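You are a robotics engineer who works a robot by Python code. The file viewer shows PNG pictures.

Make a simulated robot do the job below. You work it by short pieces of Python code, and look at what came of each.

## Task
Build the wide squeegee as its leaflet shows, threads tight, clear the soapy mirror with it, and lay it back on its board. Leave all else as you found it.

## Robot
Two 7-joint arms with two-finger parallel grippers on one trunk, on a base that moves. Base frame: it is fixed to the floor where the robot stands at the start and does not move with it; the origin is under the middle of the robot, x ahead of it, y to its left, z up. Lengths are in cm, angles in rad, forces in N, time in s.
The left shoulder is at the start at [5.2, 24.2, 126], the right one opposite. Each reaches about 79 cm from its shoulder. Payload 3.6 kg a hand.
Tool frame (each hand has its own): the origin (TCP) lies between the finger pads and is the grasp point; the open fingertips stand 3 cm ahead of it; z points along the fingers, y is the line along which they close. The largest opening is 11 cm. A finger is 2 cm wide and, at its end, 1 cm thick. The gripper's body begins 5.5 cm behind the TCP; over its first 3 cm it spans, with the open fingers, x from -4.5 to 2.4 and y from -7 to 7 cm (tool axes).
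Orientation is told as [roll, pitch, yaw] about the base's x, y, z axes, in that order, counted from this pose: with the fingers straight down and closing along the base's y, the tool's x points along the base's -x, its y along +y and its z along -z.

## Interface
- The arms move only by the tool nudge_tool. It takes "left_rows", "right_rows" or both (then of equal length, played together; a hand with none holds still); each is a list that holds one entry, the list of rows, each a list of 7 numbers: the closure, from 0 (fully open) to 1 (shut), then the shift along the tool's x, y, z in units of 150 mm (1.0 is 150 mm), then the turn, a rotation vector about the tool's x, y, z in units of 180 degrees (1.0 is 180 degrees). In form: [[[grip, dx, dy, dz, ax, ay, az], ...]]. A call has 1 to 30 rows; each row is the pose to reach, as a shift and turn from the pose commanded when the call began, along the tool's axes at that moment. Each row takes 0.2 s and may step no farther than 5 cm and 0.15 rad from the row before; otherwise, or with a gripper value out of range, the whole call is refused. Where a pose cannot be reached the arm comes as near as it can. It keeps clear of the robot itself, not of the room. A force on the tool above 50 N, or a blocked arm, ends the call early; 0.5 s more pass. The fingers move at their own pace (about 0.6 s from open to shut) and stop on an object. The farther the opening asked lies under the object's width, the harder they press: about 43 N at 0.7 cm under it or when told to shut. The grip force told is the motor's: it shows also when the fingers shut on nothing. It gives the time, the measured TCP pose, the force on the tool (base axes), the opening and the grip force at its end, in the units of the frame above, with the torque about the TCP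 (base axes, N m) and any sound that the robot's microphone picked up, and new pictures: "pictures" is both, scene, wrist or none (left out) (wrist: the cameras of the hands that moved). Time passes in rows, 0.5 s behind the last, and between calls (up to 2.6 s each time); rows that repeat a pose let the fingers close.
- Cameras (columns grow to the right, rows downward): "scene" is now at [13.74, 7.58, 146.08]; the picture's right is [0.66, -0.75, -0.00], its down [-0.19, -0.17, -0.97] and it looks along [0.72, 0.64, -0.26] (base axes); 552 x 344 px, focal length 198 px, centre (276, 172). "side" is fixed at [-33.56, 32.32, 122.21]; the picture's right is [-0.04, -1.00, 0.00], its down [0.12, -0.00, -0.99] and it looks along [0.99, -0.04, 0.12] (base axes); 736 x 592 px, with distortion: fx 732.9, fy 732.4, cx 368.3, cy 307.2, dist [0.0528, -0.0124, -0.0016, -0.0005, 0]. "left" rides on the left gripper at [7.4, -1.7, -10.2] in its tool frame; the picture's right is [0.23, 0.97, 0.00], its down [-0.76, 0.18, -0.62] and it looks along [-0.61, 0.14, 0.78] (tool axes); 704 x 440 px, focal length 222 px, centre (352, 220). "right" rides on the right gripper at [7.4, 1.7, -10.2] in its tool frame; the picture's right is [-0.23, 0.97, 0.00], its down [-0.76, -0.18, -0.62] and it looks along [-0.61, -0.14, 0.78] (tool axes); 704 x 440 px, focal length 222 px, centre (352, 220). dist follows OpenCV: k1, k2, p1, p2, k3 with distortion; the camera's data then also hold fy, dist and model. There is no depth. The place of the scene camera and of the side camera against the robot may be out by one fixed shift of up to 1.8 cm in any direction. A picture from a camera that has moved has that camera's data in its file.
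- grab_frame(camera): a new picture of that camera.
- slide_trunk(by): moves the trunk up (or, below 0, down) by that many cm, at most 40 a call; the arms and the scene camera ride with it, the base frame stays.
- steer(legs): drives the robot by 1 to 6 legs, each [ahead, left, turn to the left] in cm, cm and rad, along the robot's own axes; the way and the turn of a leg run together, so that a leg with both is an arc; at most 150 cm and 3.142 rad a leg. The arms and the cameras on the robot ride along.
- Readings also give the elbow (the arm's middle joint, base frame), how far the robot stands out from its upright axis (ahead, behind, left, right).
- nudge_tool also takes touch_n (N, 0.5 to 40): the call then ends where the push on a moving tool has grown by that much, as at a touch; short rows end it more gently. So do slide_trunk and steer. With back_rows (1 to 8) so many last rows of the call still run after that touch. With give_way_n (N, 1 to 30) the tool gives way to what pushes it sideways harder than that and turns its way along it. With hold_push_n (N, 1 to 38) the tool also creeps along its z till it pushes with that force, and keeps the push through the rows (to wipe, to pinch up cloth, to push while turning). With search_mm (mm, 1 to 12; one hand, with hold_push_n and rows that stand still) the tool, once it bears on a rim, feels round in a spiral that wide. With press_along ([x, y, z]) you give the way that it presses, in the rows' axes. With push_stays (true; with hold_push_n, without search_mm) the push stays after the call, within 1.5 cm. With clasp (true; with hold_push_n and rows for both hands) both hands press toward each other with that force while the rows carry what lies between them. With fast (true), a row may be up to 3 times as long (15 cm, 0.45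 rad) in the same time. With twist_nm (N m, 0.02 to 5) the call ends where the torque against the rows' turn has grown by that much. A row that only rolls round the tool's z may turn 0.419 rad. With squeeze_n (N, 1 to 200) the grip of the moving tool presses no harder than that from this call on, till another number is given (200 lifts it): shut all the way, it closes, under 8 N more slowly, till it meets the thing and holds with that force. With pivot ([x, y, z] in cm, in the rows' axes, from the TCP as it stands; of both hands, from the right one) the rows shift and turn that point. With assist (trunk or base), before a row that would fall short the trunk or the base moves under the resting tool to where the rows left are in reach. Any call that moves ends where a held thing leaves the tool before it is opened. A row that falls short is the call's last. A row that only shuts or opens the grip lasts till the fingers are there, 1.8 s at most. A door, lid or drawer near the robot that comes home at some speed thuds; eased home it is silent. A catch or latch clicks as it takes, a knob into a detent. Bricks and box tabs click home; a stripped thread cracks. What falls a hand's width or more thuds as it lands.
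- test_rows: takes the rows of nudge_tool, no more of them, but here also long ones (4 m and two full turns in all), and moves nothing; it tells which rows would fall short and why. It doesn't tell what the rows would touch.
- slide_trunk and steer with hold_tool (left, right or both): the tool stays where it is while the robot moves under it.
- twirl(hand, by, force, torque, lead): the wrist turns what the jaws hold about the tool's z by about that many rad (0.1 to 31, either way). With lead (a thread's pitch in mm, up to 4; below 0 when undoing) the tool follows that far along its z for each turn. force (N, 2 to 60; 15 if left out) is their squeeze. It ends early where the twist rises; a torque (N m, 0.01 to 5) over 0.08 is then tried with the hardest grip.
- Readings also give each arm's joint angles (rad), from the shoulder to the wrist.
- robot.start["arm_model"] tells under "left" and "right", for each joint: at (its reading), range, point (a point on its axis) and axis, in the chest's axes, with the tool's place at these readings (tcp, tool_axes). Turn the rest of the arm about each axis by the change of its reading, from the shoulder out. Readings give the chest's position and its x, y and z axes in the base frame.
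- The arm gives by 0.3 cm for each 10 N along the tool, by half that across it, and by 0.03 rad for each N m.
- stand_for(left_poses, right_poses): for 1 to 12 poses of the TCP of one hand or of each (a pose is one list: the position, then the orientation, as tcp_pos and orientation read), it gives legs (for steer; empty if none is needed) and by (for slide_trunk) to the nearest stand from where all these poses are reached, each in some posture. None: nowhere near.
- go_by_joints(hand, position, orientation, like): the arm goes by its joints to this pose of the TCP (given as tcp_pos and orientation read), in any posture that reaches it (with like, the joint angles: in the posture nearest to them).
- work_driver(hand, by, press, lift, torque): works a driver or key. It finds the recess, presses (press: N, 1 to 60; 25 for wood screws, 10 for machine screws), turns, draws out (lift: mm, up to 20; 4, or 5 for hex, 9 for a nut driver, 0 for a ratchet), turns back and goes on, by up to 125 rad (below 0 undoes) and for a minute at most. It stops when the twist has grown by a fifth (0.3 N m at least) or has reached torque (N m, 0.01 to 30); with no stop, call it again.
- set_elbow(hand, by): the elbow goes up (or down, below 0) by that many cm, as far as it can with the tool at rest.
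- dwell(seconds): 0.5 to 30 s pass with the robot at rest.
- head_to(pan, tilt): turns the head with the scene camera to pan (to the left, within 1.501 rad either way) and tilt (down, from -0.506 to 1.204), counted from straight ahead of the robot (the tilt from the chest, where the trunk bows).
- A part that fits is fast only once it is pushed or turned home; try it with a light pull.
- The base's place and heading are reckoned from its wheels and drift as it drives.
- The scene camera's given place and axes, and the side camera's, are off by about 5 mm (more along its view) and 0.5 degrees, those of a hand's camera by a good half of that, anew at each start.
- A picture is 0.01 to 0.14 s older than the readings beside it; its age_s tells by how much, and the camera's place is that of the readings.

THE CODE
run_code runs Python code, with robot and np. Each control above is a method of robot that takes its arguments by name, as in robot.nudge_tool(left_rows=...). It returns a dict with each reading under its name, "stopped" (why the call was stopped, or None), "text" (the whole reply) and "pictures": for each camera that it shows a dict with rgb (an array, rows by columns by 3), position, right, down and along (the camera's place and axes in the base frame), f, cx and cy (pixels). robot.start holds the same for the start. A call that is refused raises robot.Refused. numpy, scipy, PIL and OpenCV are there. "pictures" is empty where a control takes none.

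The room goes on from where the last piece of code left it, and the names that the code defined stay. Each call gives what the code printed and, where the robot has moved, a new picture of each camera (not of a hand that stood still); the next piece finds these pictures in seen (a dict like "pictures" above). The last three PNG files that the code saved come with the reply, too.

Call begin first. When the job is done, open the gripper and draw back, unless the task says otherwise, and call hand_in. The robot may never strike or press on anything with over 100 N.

Request:
begin()

```text
The code runs in /workdir/runs/start0.
t: 0.0
left_tcp_pos: [31.98, 47.15, 138.07]
left_orientation: [0.0, 0.0, -0.001]
left_force: [0.6, -0.2, 0.1]
left_moment: [0.0, 0.0, -0.03]
left_gripper_width: 11.0
left_finger_force: 0.0
left_joint angles: [2.239, -0.175, 1.203, 1.55, -0.133, 2.625, 0.44]
left_elbow: [30.8, 21.3, 143.8]
right_tcp_pos: [34.8, 0.42, 139.81]
right_orientation: [0.001, 0.0, 0.001]
right_force: [0.0, 0.8, -0.8]
right_moment: [0.02, 0.01, 0.01]
right_gripper_width: 10.98
right_finger_force: 0.0
right_joint angles: [2.534, 0.136, -1.628, 1.349, -1.546, 2.267, -2.667]
right_elbow: [25.43, -25.58, 150.07]
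trunk travel left (down, up): [-37.5, 38.8]
robot x, y, heading: [0.11, 0.32, -0.003]
stands out: [40.4, 27.0, 54.2, 31.7]
chest position: [3.23, 0.04, 126.17]
chest axes: [[0.996, 0.0, -0.0891], [0.0, 1.0, -0.0001], [0.0891, 0.0001, 0.996]]
head pan, tilt: [0.724, 0.258]
at 0 s; pictures: scene, right, left, side
```

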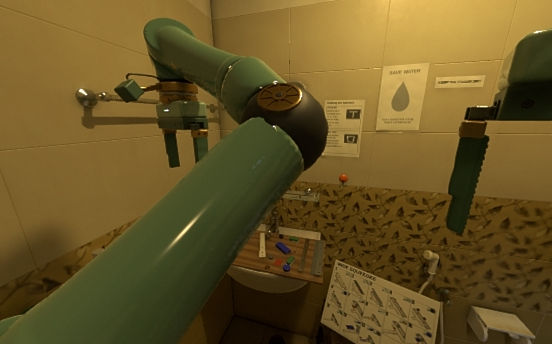

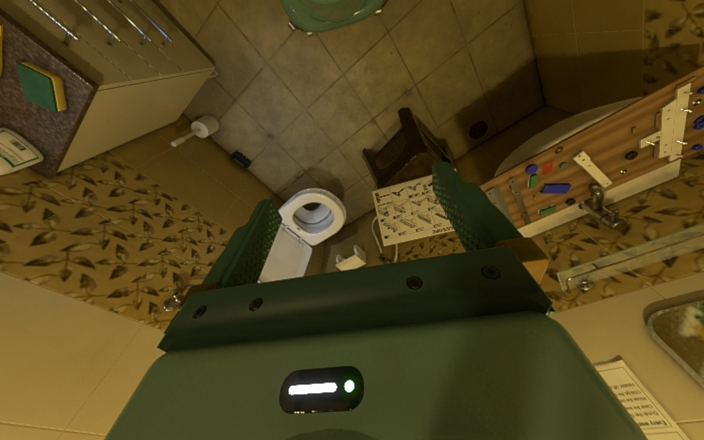

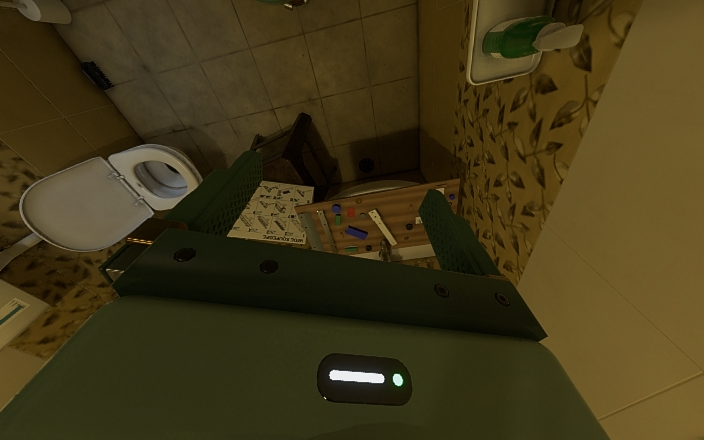

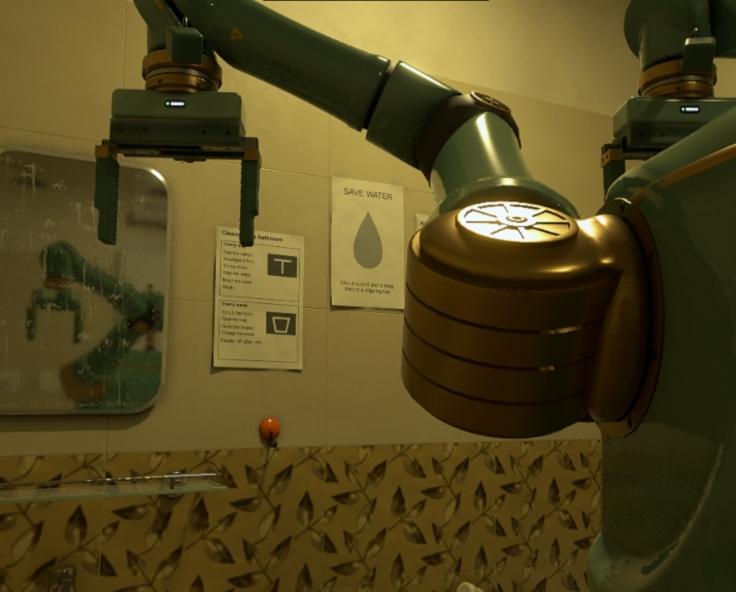

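```python
import numpy as np, cv2, json
from PIL import Image
s=robot.start
for k,v in s.items():
    if k=='pictures':
        for c,p in v.items():
            print(c,{kk:(vv if kk!='rgb' else vv.shape) for kk,vv in p.items()})
    else: print(k,':',v)
print([m for m in dir(robot) if not m.startswith('_')])
```

```text
stopped : None
text : t: 0.0
left_tcp_pos: [31.98, 47.15, 138.07]
left_orientation: [0.0, 0.0, -0.001]
left_force: [0.6, -0.2, 0.1]
left_moment: [0.0, 0.0, -0.03]
left_gripper_width: 11.0
left_finger_force: 0.0
left_joint angles: [2.239, -0.175, 1.203, 1.55, -0.133, 2.625, 0.44]
left_elbow: [30.8, 21.3, 143.8]
right_tcp_pos: [34.8, 0.42, 139.81]
right_orientation: [0.001, 0.0, 0.001]
right_force: [0.0, 0.8, -0.8]
right_moment: [0.02, 0.01, 0.01]
right_gripper_width: 10.98
right_finger_force: 0.0
right_joint angles: [2.534, 0.136, -1.628, 1.349, -1.546, 2.267, -2.667]
right_elbow: [25.43, -25.58, 150.07]
trunk travel left (down, up): [-37.5, 38.8]
robot x, y, heading: [0.11, 0.32, -0.003]
stands out: [40.4, 27.0, 54.2, 31.7]
chest position: [3.23, 0.04, 126.17]
chest axes: [[0.996, 0.0, -0.0891], [0.0, 1.0, -0.0001], [0.0891, 0.0001, 0.996]]
head pan, tilt: [0.724, 0.258]
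t : 0.0
left_tcp_pos : [31.98, 47.15, 138.07]
left_orientation : [0.0, 0.0, -0.001]
left_force : [0.6, -0.2, 0.1]
left_moment : [0.0, 0.0, -0.03]
left_gripper_width : 11.0
left_finger_force : 0.0
left_joint angles : [2.239, -0.175, 1.203, 1.55, -0.133, 2.625, 0.44]
left_elbow : [30.8, 21.3, 143.8]
right_tcp_pos : [34.8, 0.42, 139.81]
right_orientation : [0.001, 0.0, 0.001]
right_force : [0.0, 0.8, -0.8]
right_moment : [0.02, 0.01, 0.01]
right_gripper_width : 10.98
right_finger_force : 0.0
right_joint angles : [2.534, 0.136, -1.628, 1.349, -1.546, 2.267, -2.667]
right_elbow : [25.43, -25.58, 150.07]
trunk travel left (down, up) : [-37.5, 38.8]
robot x, y, heading : [0.11, 0.32, -0.003]
stands out : [40.4, 27.0, 54.2, 31.7]
chest position : [3.23, 0.04, 126.17]
chest axes : [[0.996, 0.0, -0.0891], [0.0, 1.0, -0.0001], [0.0891, 0.0001, 0.996]]
head pan, tilt : [0.724, 0.258]
scene {'position': array([ 13.74,   7.58, 146.08]), 'right': array([ 6.622e-01, -7.493e-01, -2.000e-04]), 'down': array([-0.1919, -0.1693, -0.9667]), 'along': array([ 0.7244,  0.6402, -0.2559]), 'f': 197.5, 'cx': 276.0, 'cy': 172.0, 'age_s': 0.107, 'rgb': (344, 552, 3)}
right {'position': array([ 27.57,   2.16, 149.9 ]), 'right': array([0.2278, 0.9737, 0.002 ]), 'down': array([ 0.7629, -0.1798,  0.6211]), 'along': array([ 0.6051, -0.1401, -0.7837]), 'f': 221.5, 'cx': 352.0, 'cy': 220.0, 'age_s': 0.103, 'rgb': (440, 704, 3)}
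left {'position': array([ 24.57,  45.46, 148.26]), 'right': array([-2.260e-01,  9.741e-01, -4.000e-04]), 'down': array([0.7619, 0.177 , 0.623 ]), 'along': array([ 0.607 ,  0.1405, -0.7822]), 'f': 221.5, 'cx': 352.0, 'cy': 220.0, 'age_s': 0.107, 'rgb': (440, 704, 3)}
side {'position': array([-33.56,  32.32, 122.21]), 'right': array([-0.0395, -0.9992,  0.    ]), 'down': array([ 0.117 , -0.0046, -0.9931]), 'along': array([ 0.9923, -0.0392,  0.1171]), 'f': 732.9, 'cx': 368.3, 'cy': 307.2, 'fy': 732.4, 'dist': array([ 0.0528, -0.0124, -0.0016, -0.0005,  0.    ]), 'model': 'radial', 'age_s': 0.121, 'rgb': (592, 736, 3)}
arm_model : {'left': {'at': [2.23961, -0.17541, 1.20288, 1.54933, -0.13212, 2.6241, 0.43947], 'range': [[-1.15192, 2.96706], [-0.40143, 2.56563], [-2.56563, 2.56563], [0.03491, 2.51327], [-2.86234, 2.86234], [-2.86234, 2.86234], [-3.00197, 3.00197]], 'point': [[1.94, 17.35, 0.02], [1.94, 24.16, 0.03], [9.17, 22.52, 5.74], [25.76, 21.39, 20.2], [27.29, 29.25, 25.61], [25.74, 47.17, 33.37], [26.23, 47.17, 27.89]], 'axis': [[0.0, -1.0, -0.0001], [-0.6204, -0.0001, 0.7843], [-0.7722, 0.1746, -0.6109], [-0.6281, -0.3542, 0.6928], [0.0789, -0.9148, -0.3962], [-0.4115, -0.7837, 0.4652], [-0.0891, -0.0001, 0.996]], 'slides': [False, False, False, False, False, False, False], 'tcp': [27.44, 47.17, 14.44], 'tool_axes': [[-0.996, -0.0001, -0.0891], [-0.0001, 1.0, 0.0001], [0.0891, 0.0001, -0.996]]}, 'right': {'at': [2.53369, 0.13544, -1.62822, 1.34984, -1.54549, 2.26788, -2.66721], 'range': [[-1.15192, 2.96706], [-0.40143, 2.56563], [-2.56563, 2.56563], [0.03491, 2.51327], [-2.86234, 2.86234], [-2.86234, 2.86234], [-3.00197, 3.00197]], 'point': [[1.94, -17.38, 0.02], [1.94, -24.19, 0.02], [7.24, -25.45, 7.63], [19.95, -25.51, 25.63], [23.74, -17.91, 30.24], [28.54, 0.41,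 35.22], [29.02, 0.42, 29.74]], 'axis': [[0.0, -1.0, -0.0001], [0.8211, 0.0001, -0.5708], [0.5655, -0.135, 0.8136], [-0.8153, 0.0568, 0.5762], [0.245, 0.9355, 0.2544], [-0.3494, 0.7709, -0.5325], [0.088, 0.0007, -0.9961]], 'slides': [False, False, False, False, False, False, False], 'tcp': [30.21, 0.43, 16.3], 'tool_axes': [[-0.9961, 0.0008, -0.088], [0.0008, 1.0, 0.0007], [0.088, 0.0007, -0.9961]]}}
['Refused', 'start']
at 0 s; pictures: none, as the robot has not moved
```

```python
from scipy.spatial.transform import Rotation as Rot, Slerp
R0=np.diag([-1.,1,-1])
def o2R(o): return Rot.from_euler('xyz',o).as_matrix()@R0
def R2o(R): return Rot.from_matrix(R@R0.T).as_euler('xyz')
S=dict(robot.start)
def upd(r):
    global S
    S.update({k:v for k,v in r.items() if k!='pictures'})
    return r
def pose(h): return np.array(S[h+'_tcp_pos'],float), o2R(S[h+'_orientation'])
def ray(p,u,v):
    if 'dist' in p:
        K=np.array([[p['f'],0,p['cx']],[0,p['fy'],p['cy']],[0,0,1]])
        x,y=cv2.undistortPoints(np.array([[[u,v]]],float),K,np.array(p['dist']))[0,0]
    else: x,y=(u-p['cx'])/p['f'],(v-p['cy'])/p['f']
    d=np.array(p['along'])+x*np.array(p['right'])+y*np.array(p['down'])
    return np.array(p['position'],float), d/np.linalg.norm(d)
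def hit(p,u,v,val,ax=2):
    o,d=ray(p,u,v); return o+d*(val-o[ax])/d[ax]
def tri(*obs):
    A=np.zeros((3,3));b=np.zeros(3);L=[]
    for p,u,v in obs:
        o,d=ray(p,u,v);M=np.eye(3)-np.outer(d,d);A+=M;b+=M@o;L.append((o,M))
    x=np.linalg.solve(A,b)
    return x.round(2),[round(float(np.linalg.norm(M@(x-o))),2) for o,M in L]
def proj(p,X):
    d=np.array(X,float)-np.array(p['position']);z=d@p['along'];x=d@p['right']/z;y=d@p['down']/z
    if 'dist' in p:
        k1,k2,p1,p2,k3=p['dist'];r2=x*x+y*y;g=1+k1*r2+k2*r2*r2
        x,y=x*g+2*p1*x*y+p2*(r2+2*x*x),y*g+p1*(r2+2*y*y)+2*p2*x*y
        return np.array([p['cx']+p['f']*x,p['cy']+p['fy']*y])
    return np.array([p['cx']+p['f']*x,p['cy']+p['f']*y])
def show(p,name,box=None,sc=2,gain=1.0,grid=0,rot=0,gam=1.0):
    im=p['rgb'] if isinstance(p,dict) else p
    if box is None: box=(0,0,im.shape[1],im.shape[0])
    x0,y0,x1,y1=[int(b) for b in box]
    x0=max(x0,0);y0=max(y0,0);x1=min(x1,im.shape[1]);y1=min(y1,im.shape[0])
    c=im[y0:y1,x0:x1].astype(float)
    c=np.clip(255*(c*gain/255)**gam,0,255).astype(np.uint8)
    c=cv2.resize(c,None,fx=sc,fy=sc,interpolation=cv2.INTER_CUBIC)
    if grid:
        for x in range((x0//grid+1)*grid,x1,grid):
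            X=int((x-x0+.5)*sc);cv2.line(c,(X,0),(X,8),(0,255,255),1);cv2.putText(c,str(x),(X-10,20),0,0.4,(0,255,255),1)
            for y in range((y0//grid+1)*grid,y1,grid):
                cv2.circle(c,(X,int((y-y0+.5)*sc)),1,(0,255,255),-1)
        for y in range((y0//grid+1)*grid,y1,grid):
            Y=int((y-y0+.5)*sc);cv2.line(c,(0,Y),(8,Y),(0,255,255),1);cv2.putText(c,str(y),(10,Y+4),0,0.4,(0,255,255),1)
    if rot: c=np.ascontiguousarray(np.rot90(c,rot))
    Image.fromarray(c).save(name+'.png')
P0=robot.start['pictures']
r=upd(robot.head_to(pan=0.0,tilt=0.5)); A1=r['pictures']['scene']; show(A1,'a1',gain=1.5)
r=upd(robot.head_to(pan=1.4,tilt=0.7)); A2=r['pictures']['scene']; show(A2,'a2',gain=1.5)
r=upd(robot.head_to(pan=-1.2,tilt=0.6)); A3=r['pictures']['scene']; show(A3,'a3',gain=1.5)
print(r['text'])
```

```text
t: 6.1
left_tcp_pos: [32.01, 47.15, 138.08]
left_orientation: [0.0, 0.0, -0.001]
left_force: [-0.6, -0.6, 0.1]
left_moment: [0.0, 0.02, -0.02]
left_gripper_width: 11.0
left_finger_force: 0.1
left_joint angles: [2.239, -0.176, 1.204, 1.548, -0.133, 2.625, 0.44]
left_elbow: [30.8, 21.3, 143.8]
right_tcp_pos: [34.78, 0.42, 139.85]
right_orientation: [0.001, 0.0, 0.001]
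right_force: [-0.2, -0.5, 0.0]
right_moment: [-0.02, 0.02, 0.01]
right_gripper_width: 10.98
right_finger_force: 0.0
right_joint angles: [2.534, 0.134, -1.628, 1.347, -1.545, 2.271, -2.669]
right_elbow: [25.43, -25.58, 150.07]
trunk travel left (down, up): [-37.5, 38.8]
robot x, y, heading: [0.11, 0.32, -0.003]
stands out: [40.4, 27.0, 54.2, 31.7]
chest position: [3.23, 0.04, 126.17]
chest axes: [[0.996, 0.0, -0.0891], [0.0, 1.0, -0.0001], [0.0891, 0.0001, 0.996]]
head pan, tilt: [-1.201, 0.6]
at 6 s; pictures: scene, side, a1.png, a2.png, a3.png
```

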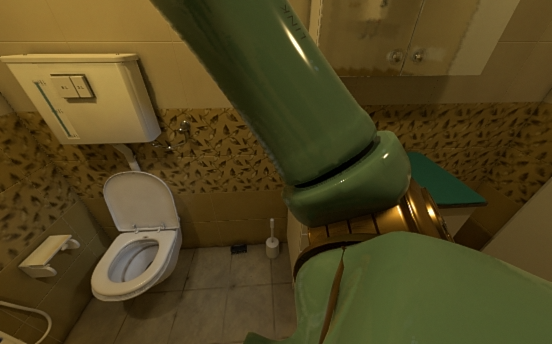

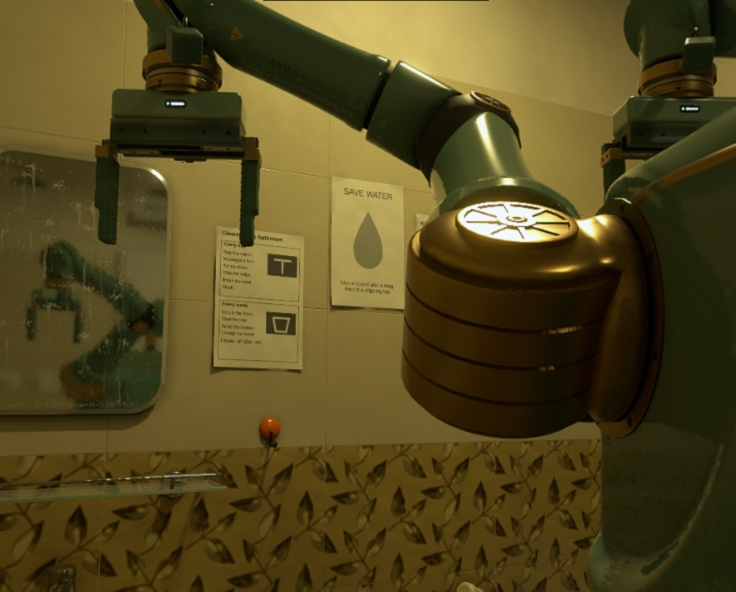

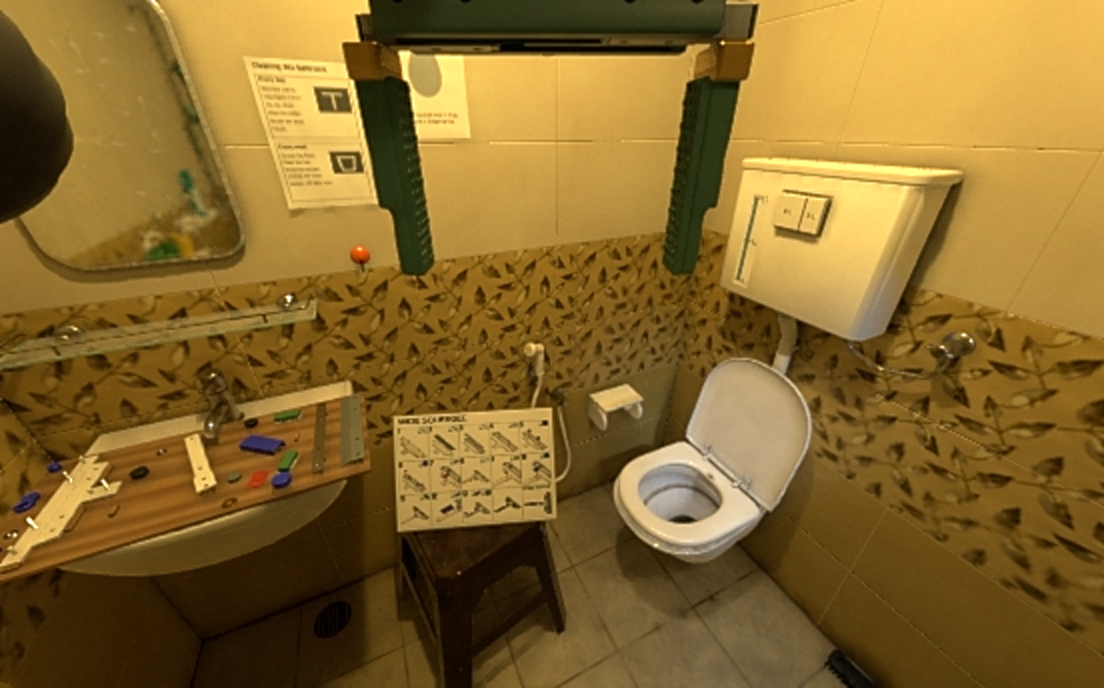

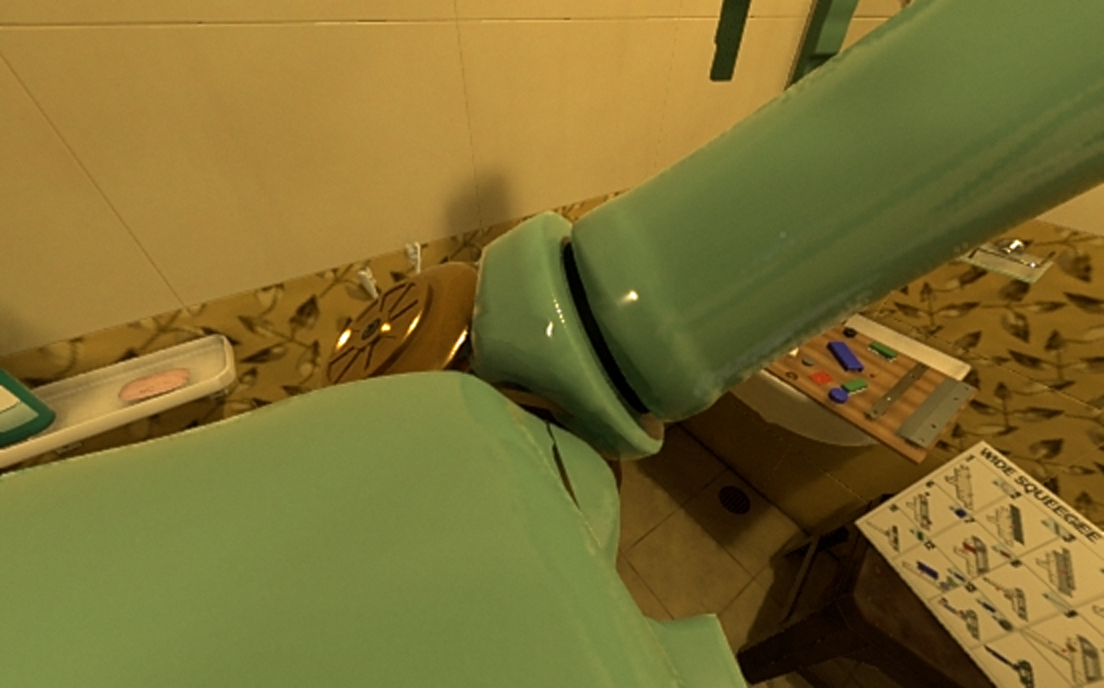

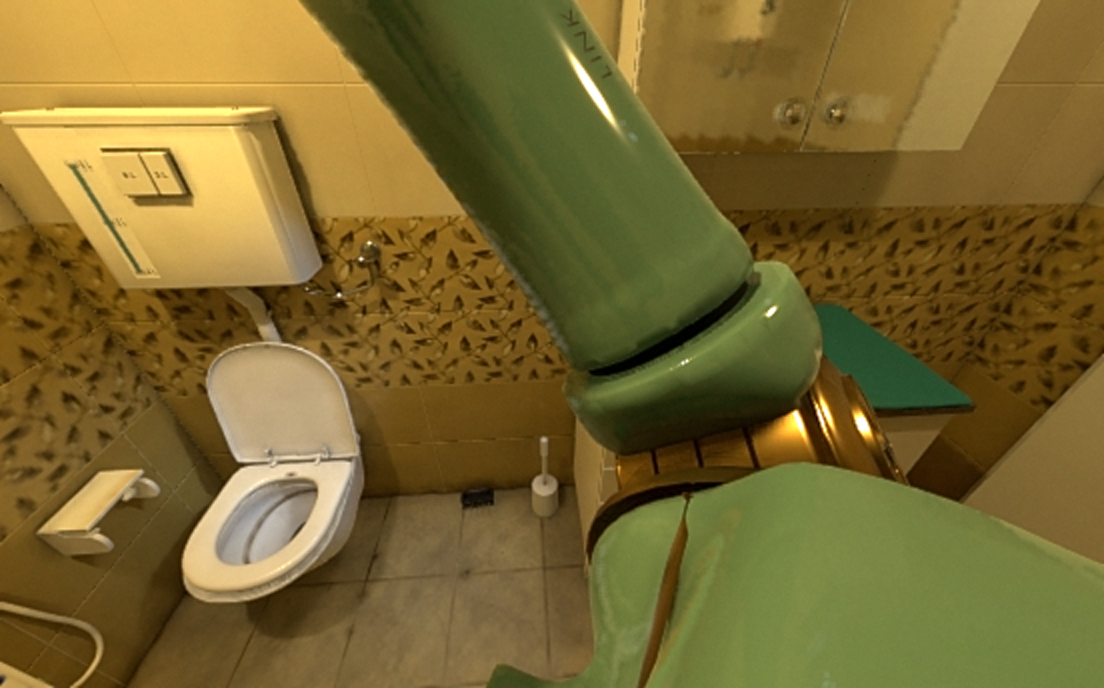

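```python
sd=P0['side'];L0=P0['left'];Rr0=P0['right'];sc0=P0['scene']
print('orange hook',tri((sd,270,428),(A1,180,127.5),(sc0,343.5,178)))
print('floor drain',hit(A1,166,310,0),hit(L0,367,166,0),hit(Rr0,479,129,0))
print('floor corner',hit(A1,101,321,0),hit(L0,419,170,0),hit(Rr0,546,106,0))
print('floor wall A',hit(A1,196,284,0),hit(A1,303,241,0))
print('floor left wall',hit(L0,417,20,0),hit(L0,419,100,0),hit(Rr0,524,0,0))
print('leaflet TL',tri((A1,196.5,208),(sc0,336,260),(A2,492,220)))
print('leaflet BL',tri((A1,198.5,266),(A2,428,261),(L0,314,187)))
print('leaflet TR',tri((A1,276,204),(Rr0,384,247)))
print('leaflet BR',tri((A1,278,259.5),(Rr0,372,191)))
print('board FR',tri((A1,185,234.5),(sc0,322,283),(L0,295,207),(Rr0,479,184)))
print('blue knob',tri((A1,141,240),(sc0,286.5,267),(L0,336.5,209),(Rr0,532,169)))
print('blue block',tri((A1,131,222),(sc0,283,248.5),(L0,357,232),(Rr0,556,188)))
show(Rr0,'r0',box=(350,60,704,300),sc=4,gain=1.5)
show(L0,'l0',box=(220,150,480,280),sc=5,gain=1.5)
```

```text
orange hook (array([110.25,  46.1 , 116.39]), [0.92, 0.4, 0.57])
floor drain [87.54700529 73.17336513  0.        ] [89.00154358 71.38100978  0.        ] [88.56958328 73.23736331  0.        ]
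floor corner [ 81.11673114 111.39213158   0.        ] [ 83.46777444 108.94258836   0.        ] [ 83.62869946 111.73307247   0.        ]
floor wall A [105.25675592  59.535438     0.        ] [146.02222524 -24.89065947   0.        ]
floor left wall [ 8.3348936  74.84352934  0.        ] [41.23462911 90.37565982  0.        ] [30.1691692  87.29551924  0.        ]
leaflet TL (array([98.69, 41.99, 76.68]), [0.1, 0.31, 0.23])
leaflet BL (array([82.15, 39.89, 52.78]), [0.24, 0.39, 0.47])
leaflet TR (array([ 1.0688e+02, -5.0000e-02,  7.3090e+01]), [0.11, 0.11])
leaflet BR (array([89.73, -1.15, 47.63]), [0.08, 0.08])
board FR (array([73.25, 36.  , 84.08]), [0.2, 0.32, 0.03, 0.45])
blue knob (array([69.57, 50.55, 85.7 ]), [0.59, 0.42, 0.2, 0.71])
blue block (array([78.65, 60.03, 85.69]), [0.47, 0.32, 0.27, 0.81])
at 6 s; pictures: r0.png, l0.png
```

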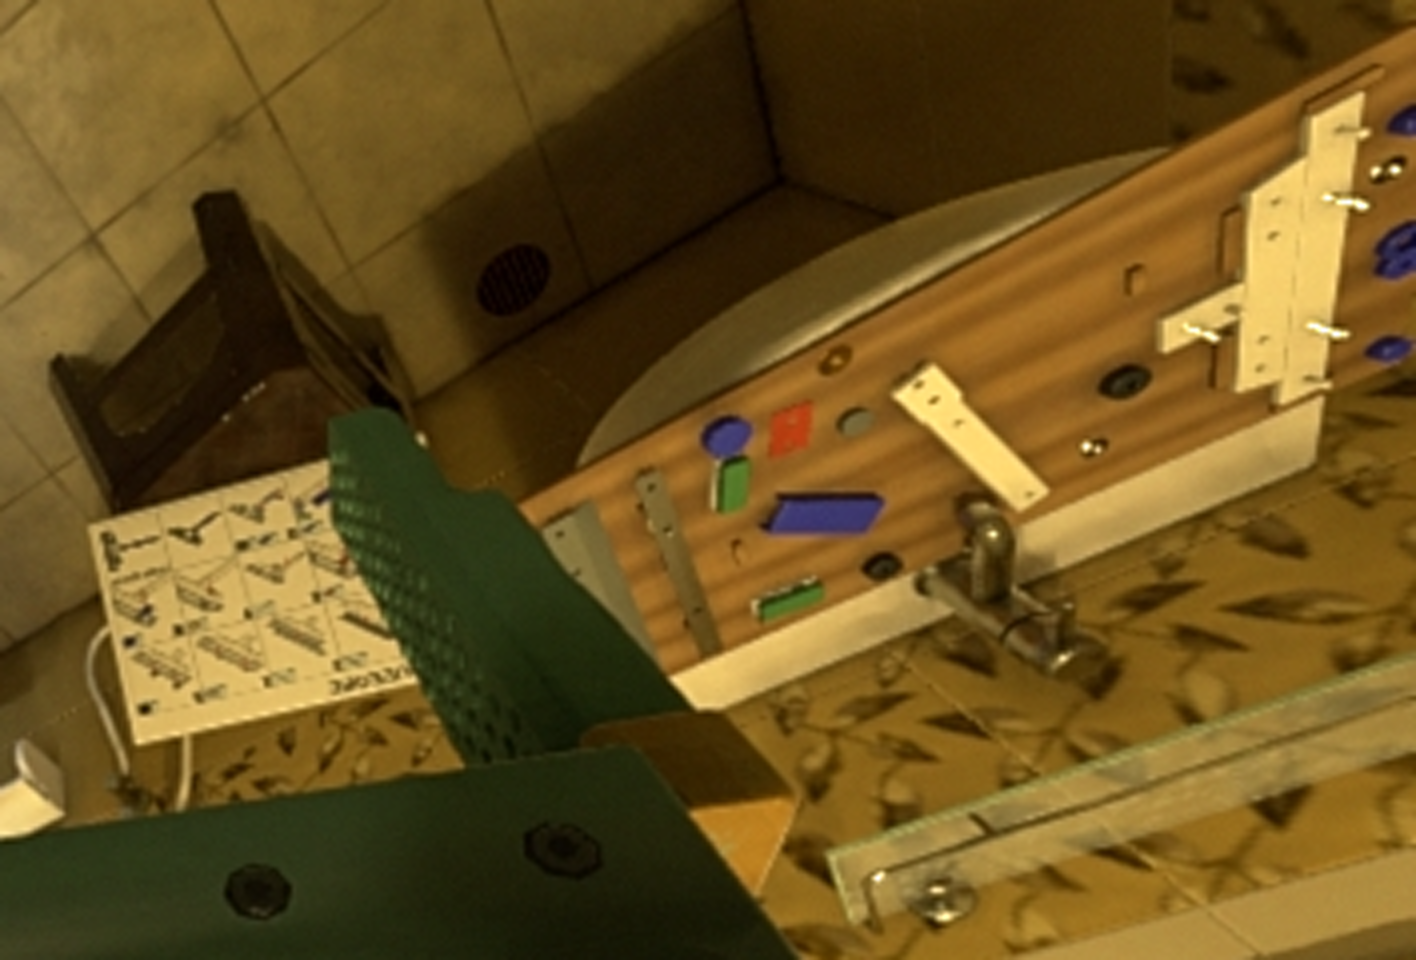

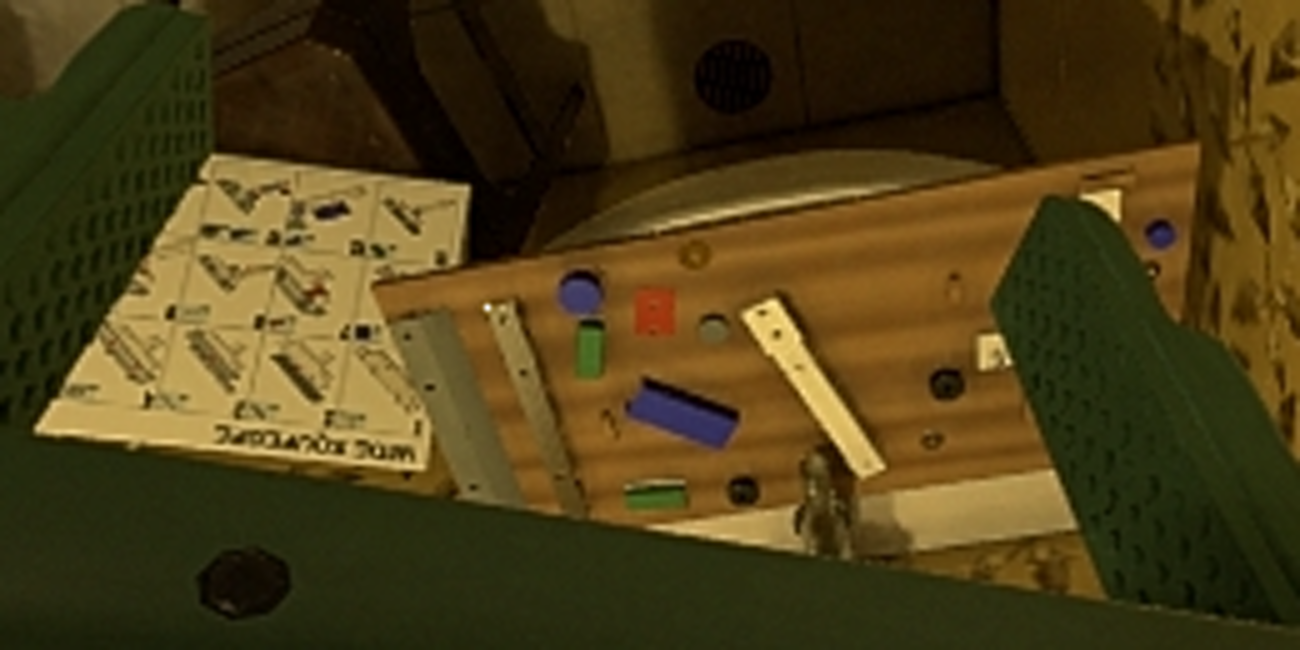

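```python
TH=0.44
def Rz(a): return Rot.from_euler('z',a).as_matrix()
def Rx(a): return Rot.from_euler('x',a).as_matrix()
def Ry(a): return Rot.from_euler('y',a).as_matrix()
def W(x): return (Rz(-TH)@np.array(x,float)).round(2)
def B(x): return Rz(TH)@np.array(x,float)
np.set_printoptions(suppress=True,precision=3,linewidth=160)
print('board FL',W(hit(L0,459.6,179,84)),'FR',W(hit(L0,295,207,84)),'BR',W(hit(A1,180,197.5,84)))
print('corner',W(hit(L0,419,170,0)),W(hit(Rr0,546,106,0)), W(hit(A1,101,321,0)))
print('leftwall',W(hit(L0,417,20,0)),W(hit(L0,419,100,0)),W(hit(Rr0,524,0,0)),W(hit(Rr0,535,55,0)))
print('wallA',W(hit(A1,196,284,0)),W(hit(A1,303,241,0)),W(hit(Rr0,455,160,0)))
print('shelf corner',W(tri((A2,115,170),(L0,470,84))[0]),W(tri((A2,115,170),(L0,540,70))[0]))
print('stool legs',W(hit(Rr0,404,108,0)),W(hit(Rr0,364,150,0)),W(hit(A1,280,315,0)),W(hit(L0,303,113,0)))
print('glass shelf',W(tri((A1,158,158),(sd,227,487),(Rr0,558,275))[0]))
print('mirror BR',W(tri((A1,118,126),(sd,155,405))[0]))
show(sd,'s0',box=(0,130,420,520),sc=3,gain=1.4)
show(sc0,'s1',box=(0,0,552,344),sc=2.5,gain=1.4)
show(L0,'l0',sc=2,gain=1.8)
```

```text
board FL [82.37 57.43 84.  ] FR [81.62  1.36 84.  ] BR [109.52   2.41  84.  ]
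corner [121.92  63.01   0.  ] [123.25  65.47   0.  ] [120.84  66.23   0.  ]
leftwall [39.42 64.16  0.  ] [75.8 64.2  0. ] [64.48 66.13  0.  ] [91.33 65.65  0.  ]
wallA [120.59   9.03   0.  ] [121.51 -84.72   0.  ] [122.05   7.89   0.  ]
shelf corner [ 24.98  23.24 142.12] [ 24.8   16.38 148.73]
stool legs [70.02 -3.49  0.  ] [ 75.96 -38.54   0.  ] [ 75.46 -38.36   0.  ] [68.02 -6.06  0.  ]
glass shelf [109.14   5.85 106.73]
mirror BR [114.12  17.29 120.81]
at 6 s; pictures: s0.png, s1.png, l0.png
```

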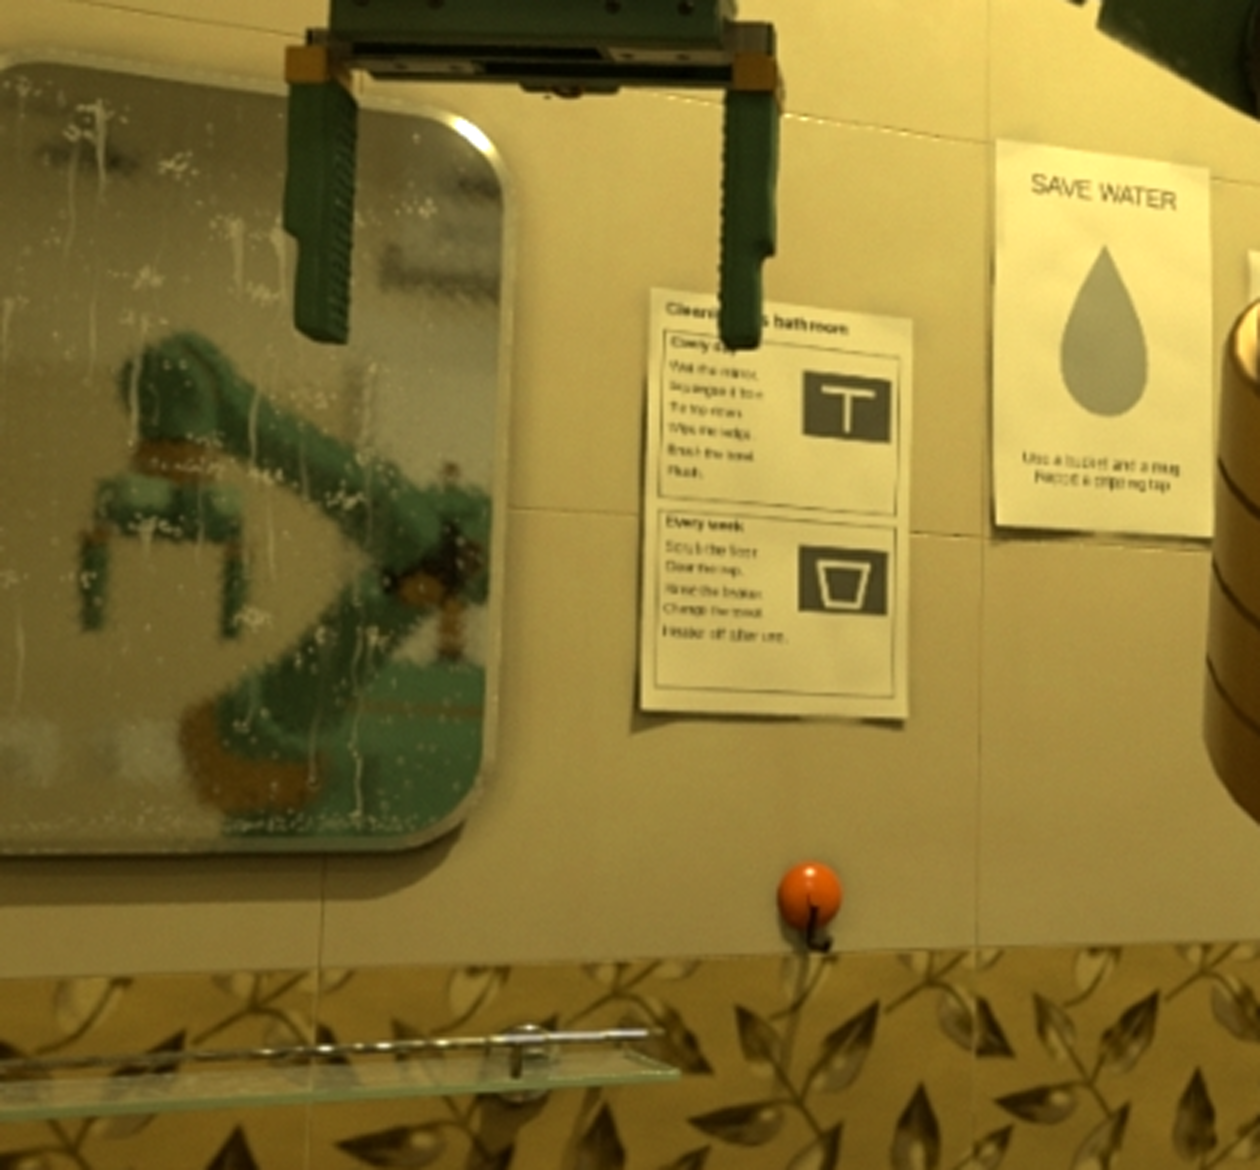

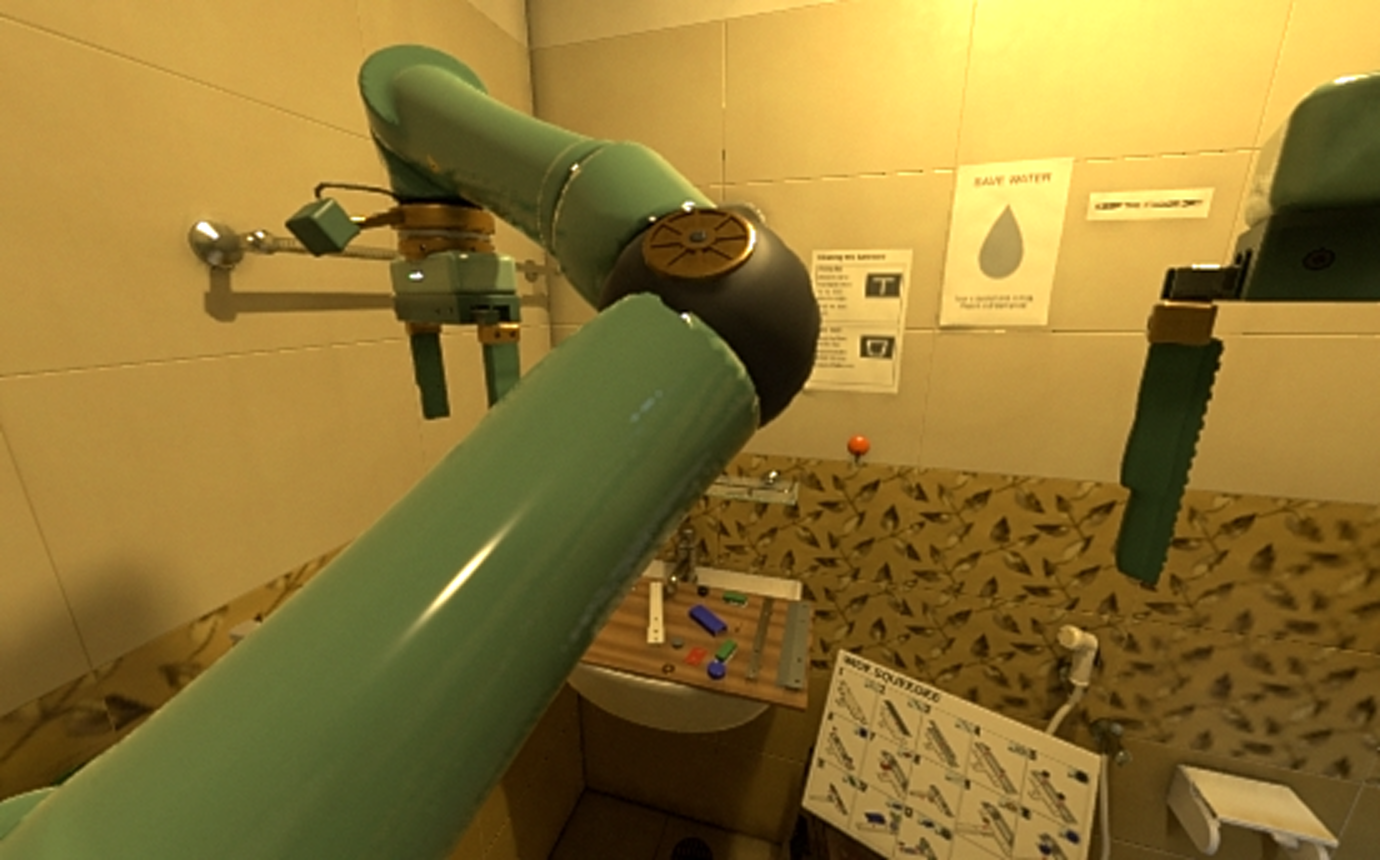

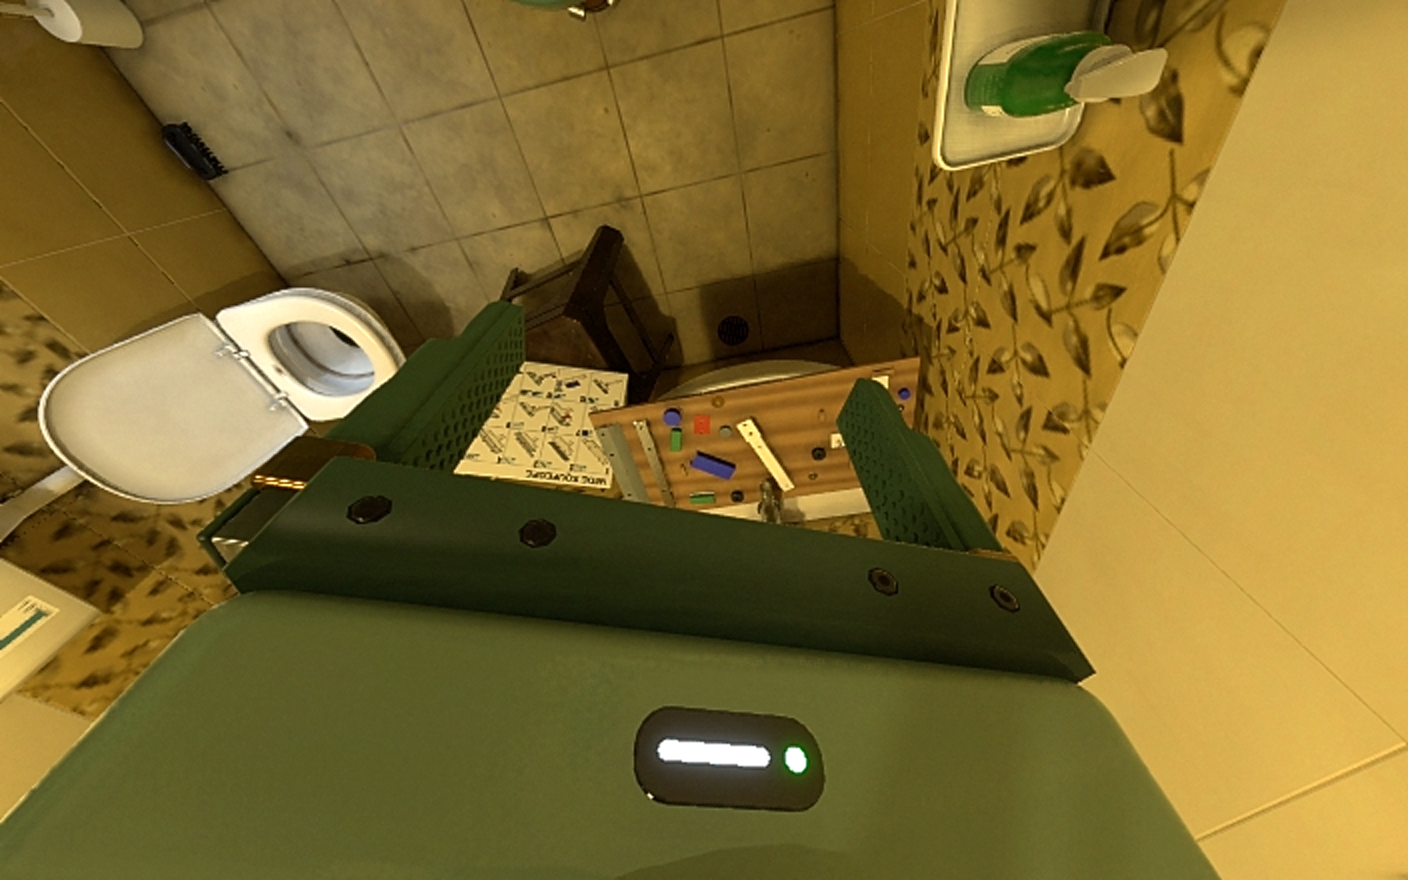

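```python
GR={'left':0.0,'right':0.0}
def mkrows(h,wps,g=None,step=3.0,astep=0.12,start=None):
    p0,Rs=start if start is not None else pose(h)
    g=GR[h] if g is None else g
    rows=[];pp,Rp=p0,Rs
    for p,R in wps:
        p=np.array(p,float); R=Rp if R is None else R
        rv=Rot.from_matrix(Rp.T@R).as_rotvec()
        n=max(1,int(np.ceil(max(np.linalg.norm(p-pp)/step,np.linalg.norm(rv)/astep)-1e-9)))
        for i in range(1,n+1):
            q=pp+(p-pp)*i/n; Q=Rp@Rot.from_rotvec(rv*i/n).as_matrix()
            rows.append([g,*(Rs.T@(q-p0)/15),*(Rot.from_matrix(Rs.T@Q).as_rotvec()/np.pi)])
        pp,Rp=p,R
    return [[float(x) for x in r] for r in rows]
def brief(r,h):
    p,R=pose(h)
    print(h,'W',W(p),'ori',np.round(R2o(Rz(-TH)@R),3),'F',W(r[h+'_force']),'M',W(r[h+'_moment']),'w',r[h+'_gripper_width'],'ff',r[h+'_finger_force'],'elb',W(r[h+'_elbow']),'stop',r['stopped'])
    ex=[l for l in r['text'].split('\n') if not l.startswith(('t:','left_','right_','trunk travel','robot x','stands out','chest ','head pan'))]
    if ex: print('   ',ex)
def nud(h,rows,q=False,**k):
    r=upd(robot.nudge_tool(**{h+'_rows':[rows]},**k)); GR[h]=rows[-1][0]
    if not q or r['stopped']: brief(r,h)
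    return r
def mv(h,p,R=None,g=None,step=3.5,astep=0.13,q=False,**k):
    # base-frame target
    for it in range(4):
        rows=mkrows(h,[(p,R)],g,step,astep)
        last=len(rows)<=30
        r=nud(h,rows[:30],q=q or not last,**k)
        if last or r['stopped']: break
    return r
def RW(roll=0,pitch=0,yaw=0): return Rz(TH)@o2R([roll,pitch,yaw])
def mw(h,p,R=None,**k): return mv(h,B(p),R,**k)
def test(h,wps):
    rows=mkrows(h,wps,step=1000,astep=10)
    r=robot.test_rows(**{h+'_rows':[rows]}); print(r['text']); return r
def grab(c): return robot.grab_frame(camera=c)['pictures'][c]
AM=robot.start['arm_model']
def fk(h,q,chest=None):
    m=AM[h];T=np.eye(4);pts=[]
    for i in range(7):
        a=np.array(m['axis'][i]);a/=np.linalg.norm(a);p=np.array(m['point'][i])
        pts.append((T@np.r_[p,1])[:3])
        M=np.eye(4);M[:3,:3]=Rot.from_rotvec(a*(q[i]-m['at'][i])).as_matrix();M[:3,3]=p-M[:3,:3]@p
        T=T@M
    pts.append((T@np.r_[m['tcp'],1])[:3]);R=T[:3,:3]@np.array(m['tool_axes']).T
    cp,C=chest if chest is not None else (np.array(S['chest position']),np.array(S['chest axes']).T)
    return np.array([cp+C@p for p in pts]),C@R
print(fk('left',S['left_joint angles']))
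print(fk('left',[0,0,0,0.035,0,0,0])[0]); print(fk('right',[0,0,0,0.035,0,0,0])[0])
print(fk('left',[0,0,0,1.57,0,0,0])); print(fk('right',[0,0,0,1.57,0,0,0]))
test('left',[([35,25,125],R0)])
```

```text
(array([[  5.164,  17.39 , 126.015],
       [  5.165,  24.2  , 126.025],
       [ 12.877,  22.555, 131.063],
       [ 30.698,  21.415, 143.973],
       [ 32.727,  29.27 , 149.223],
       [ 31.922,  47.192, 157.092],
       [ 31.915,  47.19 , 151.59 ],
       [ 31.903,  47.186, 138.086]]), array([[-1.   ,  0.001, -0.001],
       [ 0.001,  1.   , -0.   ],
       [ 0.001, -0.   , -1.   ]]))
[[  5.164  17.39  126.015]
 [  5.171  24.2   126.009]
 [  4.334  24.194 116.689]
 [  5.307  24.196  94.675]
 [  1.9    24.193  85.632]
 [  0.854  24.192  66.071]
 [  0.559  24.191  60.577]
 [ -0.158  24.189  47.092]]
[[  5.164 -17.34  126.019]
 [  5.164 -24.15  126.018]
 [  4.327 -24.145 116.697]
 [  5.3   -24.147  94.684]
 [  1.89  -24.144  85.643]
 [  0.839 -24.14   66.089]
 [  0.545 -24.147  60.596]
 [ -0.177 -24.145  47.123]]
(array([[  5.164,  17.39 , 126.015],
       [  5.171,  24.2  , 126.009],
       [  4.334,  24.194, 116.689],
       [  5.307,  24.196,  94.675],
       [ 14.222,  24.193,  90.946],
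       [ 33.733,  24.192,  89.201],
       [ 39.213,  24.191,  88.709],
       [ 52.664,  24.188,  87.51 ]]), array([[-0.089,  0.   ,  0.996],
       [-0.   ,  1.   , -0.   ],
       [-0.996, -0.   , -0.089]]))
(array([[  5.164, -17.34 , 126.019],
       [  5.164, -24.15 , 126.018],
       [  4.327, -24.145, 116.697],
       [  5.3  , -24.147,  94.684],
       [ 14.213, -24.145,  90.952],
       [ 33.717, -24.145,  89.203],
       [ 39.196, -24.153,  88.712],
       [ 52.634, -24.153,  87.508]]), array([[-0.089,  0.   ,  0.996],
       [ 0.   ,  1.   , -0.   ],
       [-0.996,  0.   , -0.089]]))
left hand would fall short: row 1 (row 1: joint 1, 2 at its end (1 is at the shoulder); short by 11.9 cm and 0.0 rad; another posture of the arm reaches the last pose; with assist the robot looks for a place from which the rows are in reach)
at 6 s; pictures: scene, side
```

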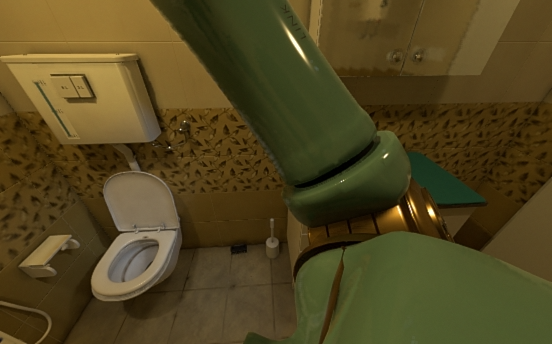

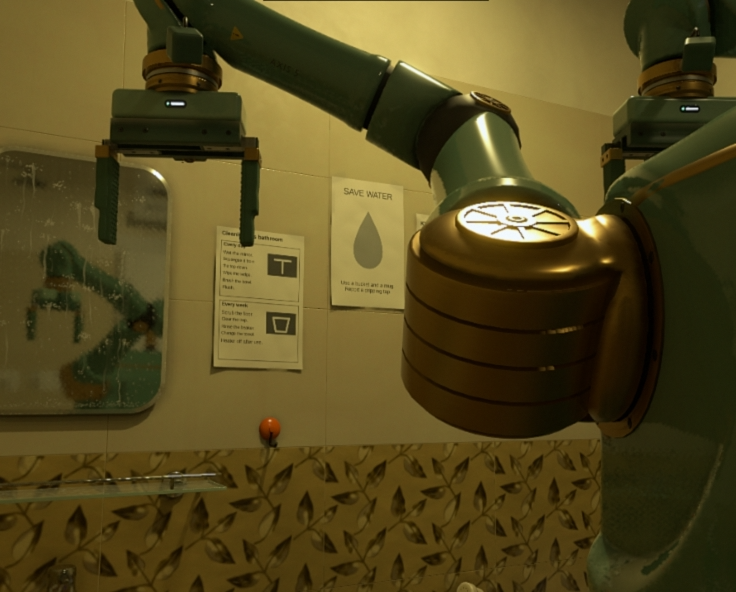

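```python
from scipy.optimize import least_squares
def fkq(h,q,chest):
    m=AM[h];R=np.eye(3);t=np.zeros(3);pts=[]
    for i in range(7):
        a=AX[h][i];p=PT[h][i];pts.append(R@p+t)
        d=q[i]-m['at'][i];K=KK[h][i];M=np.eye(3)+np.sin(d)*K+(1-np.cos(d))*K@K
        t=t+R@(p-M@p);R=R@M
    pts.append(R@np.array(m['tcp'])+t);cp,C=chest
    return np.array(pts)@C.T+cp, C@R@np.array(m['tool_axes']).T
AX={h:[np.array(a)/np.linalg.norm(a) for a in AM[h]['axis']] for h in AM}
PT={h:np.array(AM[h]['point']) for h in AM}
KK={h:[np.array([[0,-a[2],a[1]],[a[2],0,-a[0]],[-a[1],a[0],0]]) for a in AX[h]] for h in AM}
def chest(): return np.array(S['chest position']),np.array(S['chest axes']).T
def ik(h,p,R,q0,ch=None,w=0.02):
    ch=ch or chest();rg=np.array(AM[h]['range']);q0=np.clip(q0,rg[:,0]+.03,rg[:,1]-.03)
    def f(q):
        P,Q=fkq(h,q,ch)
        return np.r_[P[-1]-p,20*(Q-R).ravel()/1.41,w*(q-q0)]
    s=least_squares(f,q0,bounds=(rg[:,0]+.02,rg[:,1]-.02),max_nfev=60)
    return s.x,np.linalg.norm(s.fun[:12])
def iks(h,p,R,n=14,ch=None,pr=True):
    rg=np.array(AM[h]['range']);out=[];rs=np.random.RandomState(0)
    for i in range(n):
        q0=np.r_[rs.uniform(-.3,1.2),rs.uniform(0,1.2),rs.uniform(-1.2,.6),1.3,rs.uniform(-2,2),rs.choice([-1.8,1.8]),rs.uniform(-2,2)]
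        q,e=ik(h,np.array(p,float),R,q0,ch)
        if e<0.3:
            mg=np.min(np.minimum(q-rg[:,0],rg[:,1]-q));out.append((mg,q))
    out.sort(key=lambda x:-x[0])
    if pr:
        for mg,q in out: print(round(mg,2),q.round(2),'elb',W(fkq(h,q,ch or chest())[0][3]))
    return out
iks('left',[38,20,100],R0);print()
iks('right',[38,-20,100],R0)
```

```text
0.37 [ 1.28  0.88 -1.38  2.15  1.97 -1.98  1.89] elb [ 43.26  30.86 118.42]
0.37 [ 1.38  0.89 -1.49  2.15  1.95 -1.88  1.86] elb [ 43.7   30.83 120.25]

0.37 [ 1.32  0.88 -1.42  2.15  1.96 -1.94  1.88] elb [  3.86 -53.1  119.08]
0.37 [ 1.46  0.89 -1.59  2.15  1.94 -1.81  1.83] elb [  4.33 -53.45 121.68]
at 6 s; pictures: none, as the robot has not moved
```

```python
for h,y in (('left',22),('right',-22)):
    for sg in (1,-1):
        for q0 in ([0.1,0.2,-0.2,1.5,sg*2.0,-sg*1.7,sg*1.0],[0.1,0.2,-0.2,1.5,sg*1.0,sg*1.7,sg*1.0],[0.1,0.2,-0.2,1.5,sg*2.0,-sg*1.7,-sg*1.0]):
            q,e=ik(h,np.array([42,y,88]),o2R([0,-0.3,0]),np.array(q0))
            print(h,q.round(2),round(e,2),fkq(h,q,chest())[0][3].round(1))
```

```text
left [ 0.25  0.42 -0.41  2.01  1.03 -2.1   1.24] 0.0 [12.3 35.8 97.8]
left [ 0.17 -0.38  0.21  2.01  2.11  2.1   2.08] 0.0 [10.3 13.1 97.1]
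left [ 0.18  0.25 -0.26  2.01  0.94 -2.17  1.1 ] 0.0 [10.9 31.2 96. ]
left [ 1.44  0.84 -2.    2.01 -2.67  1.24 -2.03] 0.0 [ 27.1  45.7 119.9]
left [ 0.17 -0.38  0.21  2.01  0.4  -2.1   0.37] 0.0 [10.3 13.1 97.1]
left [ 0.35  0.68 -0.46  1.89 -2.84  1.77  2.98] 6.66 [ 14.1  42.7 102.4]
right [ 0.24  0.42 -0.41  2.01  1.03 -2.1   1.24] 0.0 [ 12.3 -35.8  97.8]
right [ 0.17 -0.38  0.21  2.01  2.11  2.1   2.08] 0.0 [ 10.3 -13.1  97.2]
right [ 0.19  0.26 -0.26  2.01  0.95 -2.17  1.11] 0.0 [ 10.9 -31.4  96.1]
right [ 1.44  0.85 -1.99  2.01 -2.67  1.25 -2.03] 0.0 [ 27.  -45.7 119.8]
right [ 0.17 -0.38  0.21  2.01  0.4  -2.1   0.37] 0.0 [ 10.3 -13.1  97.2]
right [ 0.35  0.68 -0.46  1.89 -2.84  1.77  2.98] 6.65 [ 14.1 -42.7 102.4]
at 6 s; pictures: none, as the robot has not moved
```

```python
def gbj(h,p,R,like=None):
    k={} if like is None else {'like':[float(x) for x in like]}
    try:
        r=upd(robot.go_by_joints(hand=h,position=[float(x) for x in p],orientation=[float(x) for x in R2o(R)],**k)); brief(r,h); print('  q',r[h+'_joint angles']); return r
    except robot.Refused as e: print('refused',e)
qrest=[0.25,0.42,-0.41,2.01,1.03,-2.1,1.24]
gbj('right',[42,-22,88],o2R([0,-0.3,0]),qrest)
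gbj('left',[42,22,88],o2R([0,-0.3,0]),qrest)
r=upd(robot.head_to(pan=0.7,tilt=0.5))
```

```text
right W [ 28.69 -37.73  88.  ] ori [-0.003 -0.304 -0.438] F [-0.36 -0.05  0.  ] M [ 0.02 -0.02  0.01] w 10.98 ff 0.0 elb [ -4.37 -37.87  97.83] stop None
  q [0.244, 0.422, -0.412, 2.018, 1.03, -2.089, 1.243]
left W [47.29  2.03 88.  ] ori [-0.001 -0.301 -0.438] F [ 0.19 -0.31 -0.2 ] M [0.01 0.   0.01] w 11.0 ff 0.0 elb [26.64 27.27 97.8 ] stop None
  q [0.246, 0.424, -0.414, 2.018, 1.035, -2.091, 1.25]
at 22 s; pictures: scene, right, left, side
```

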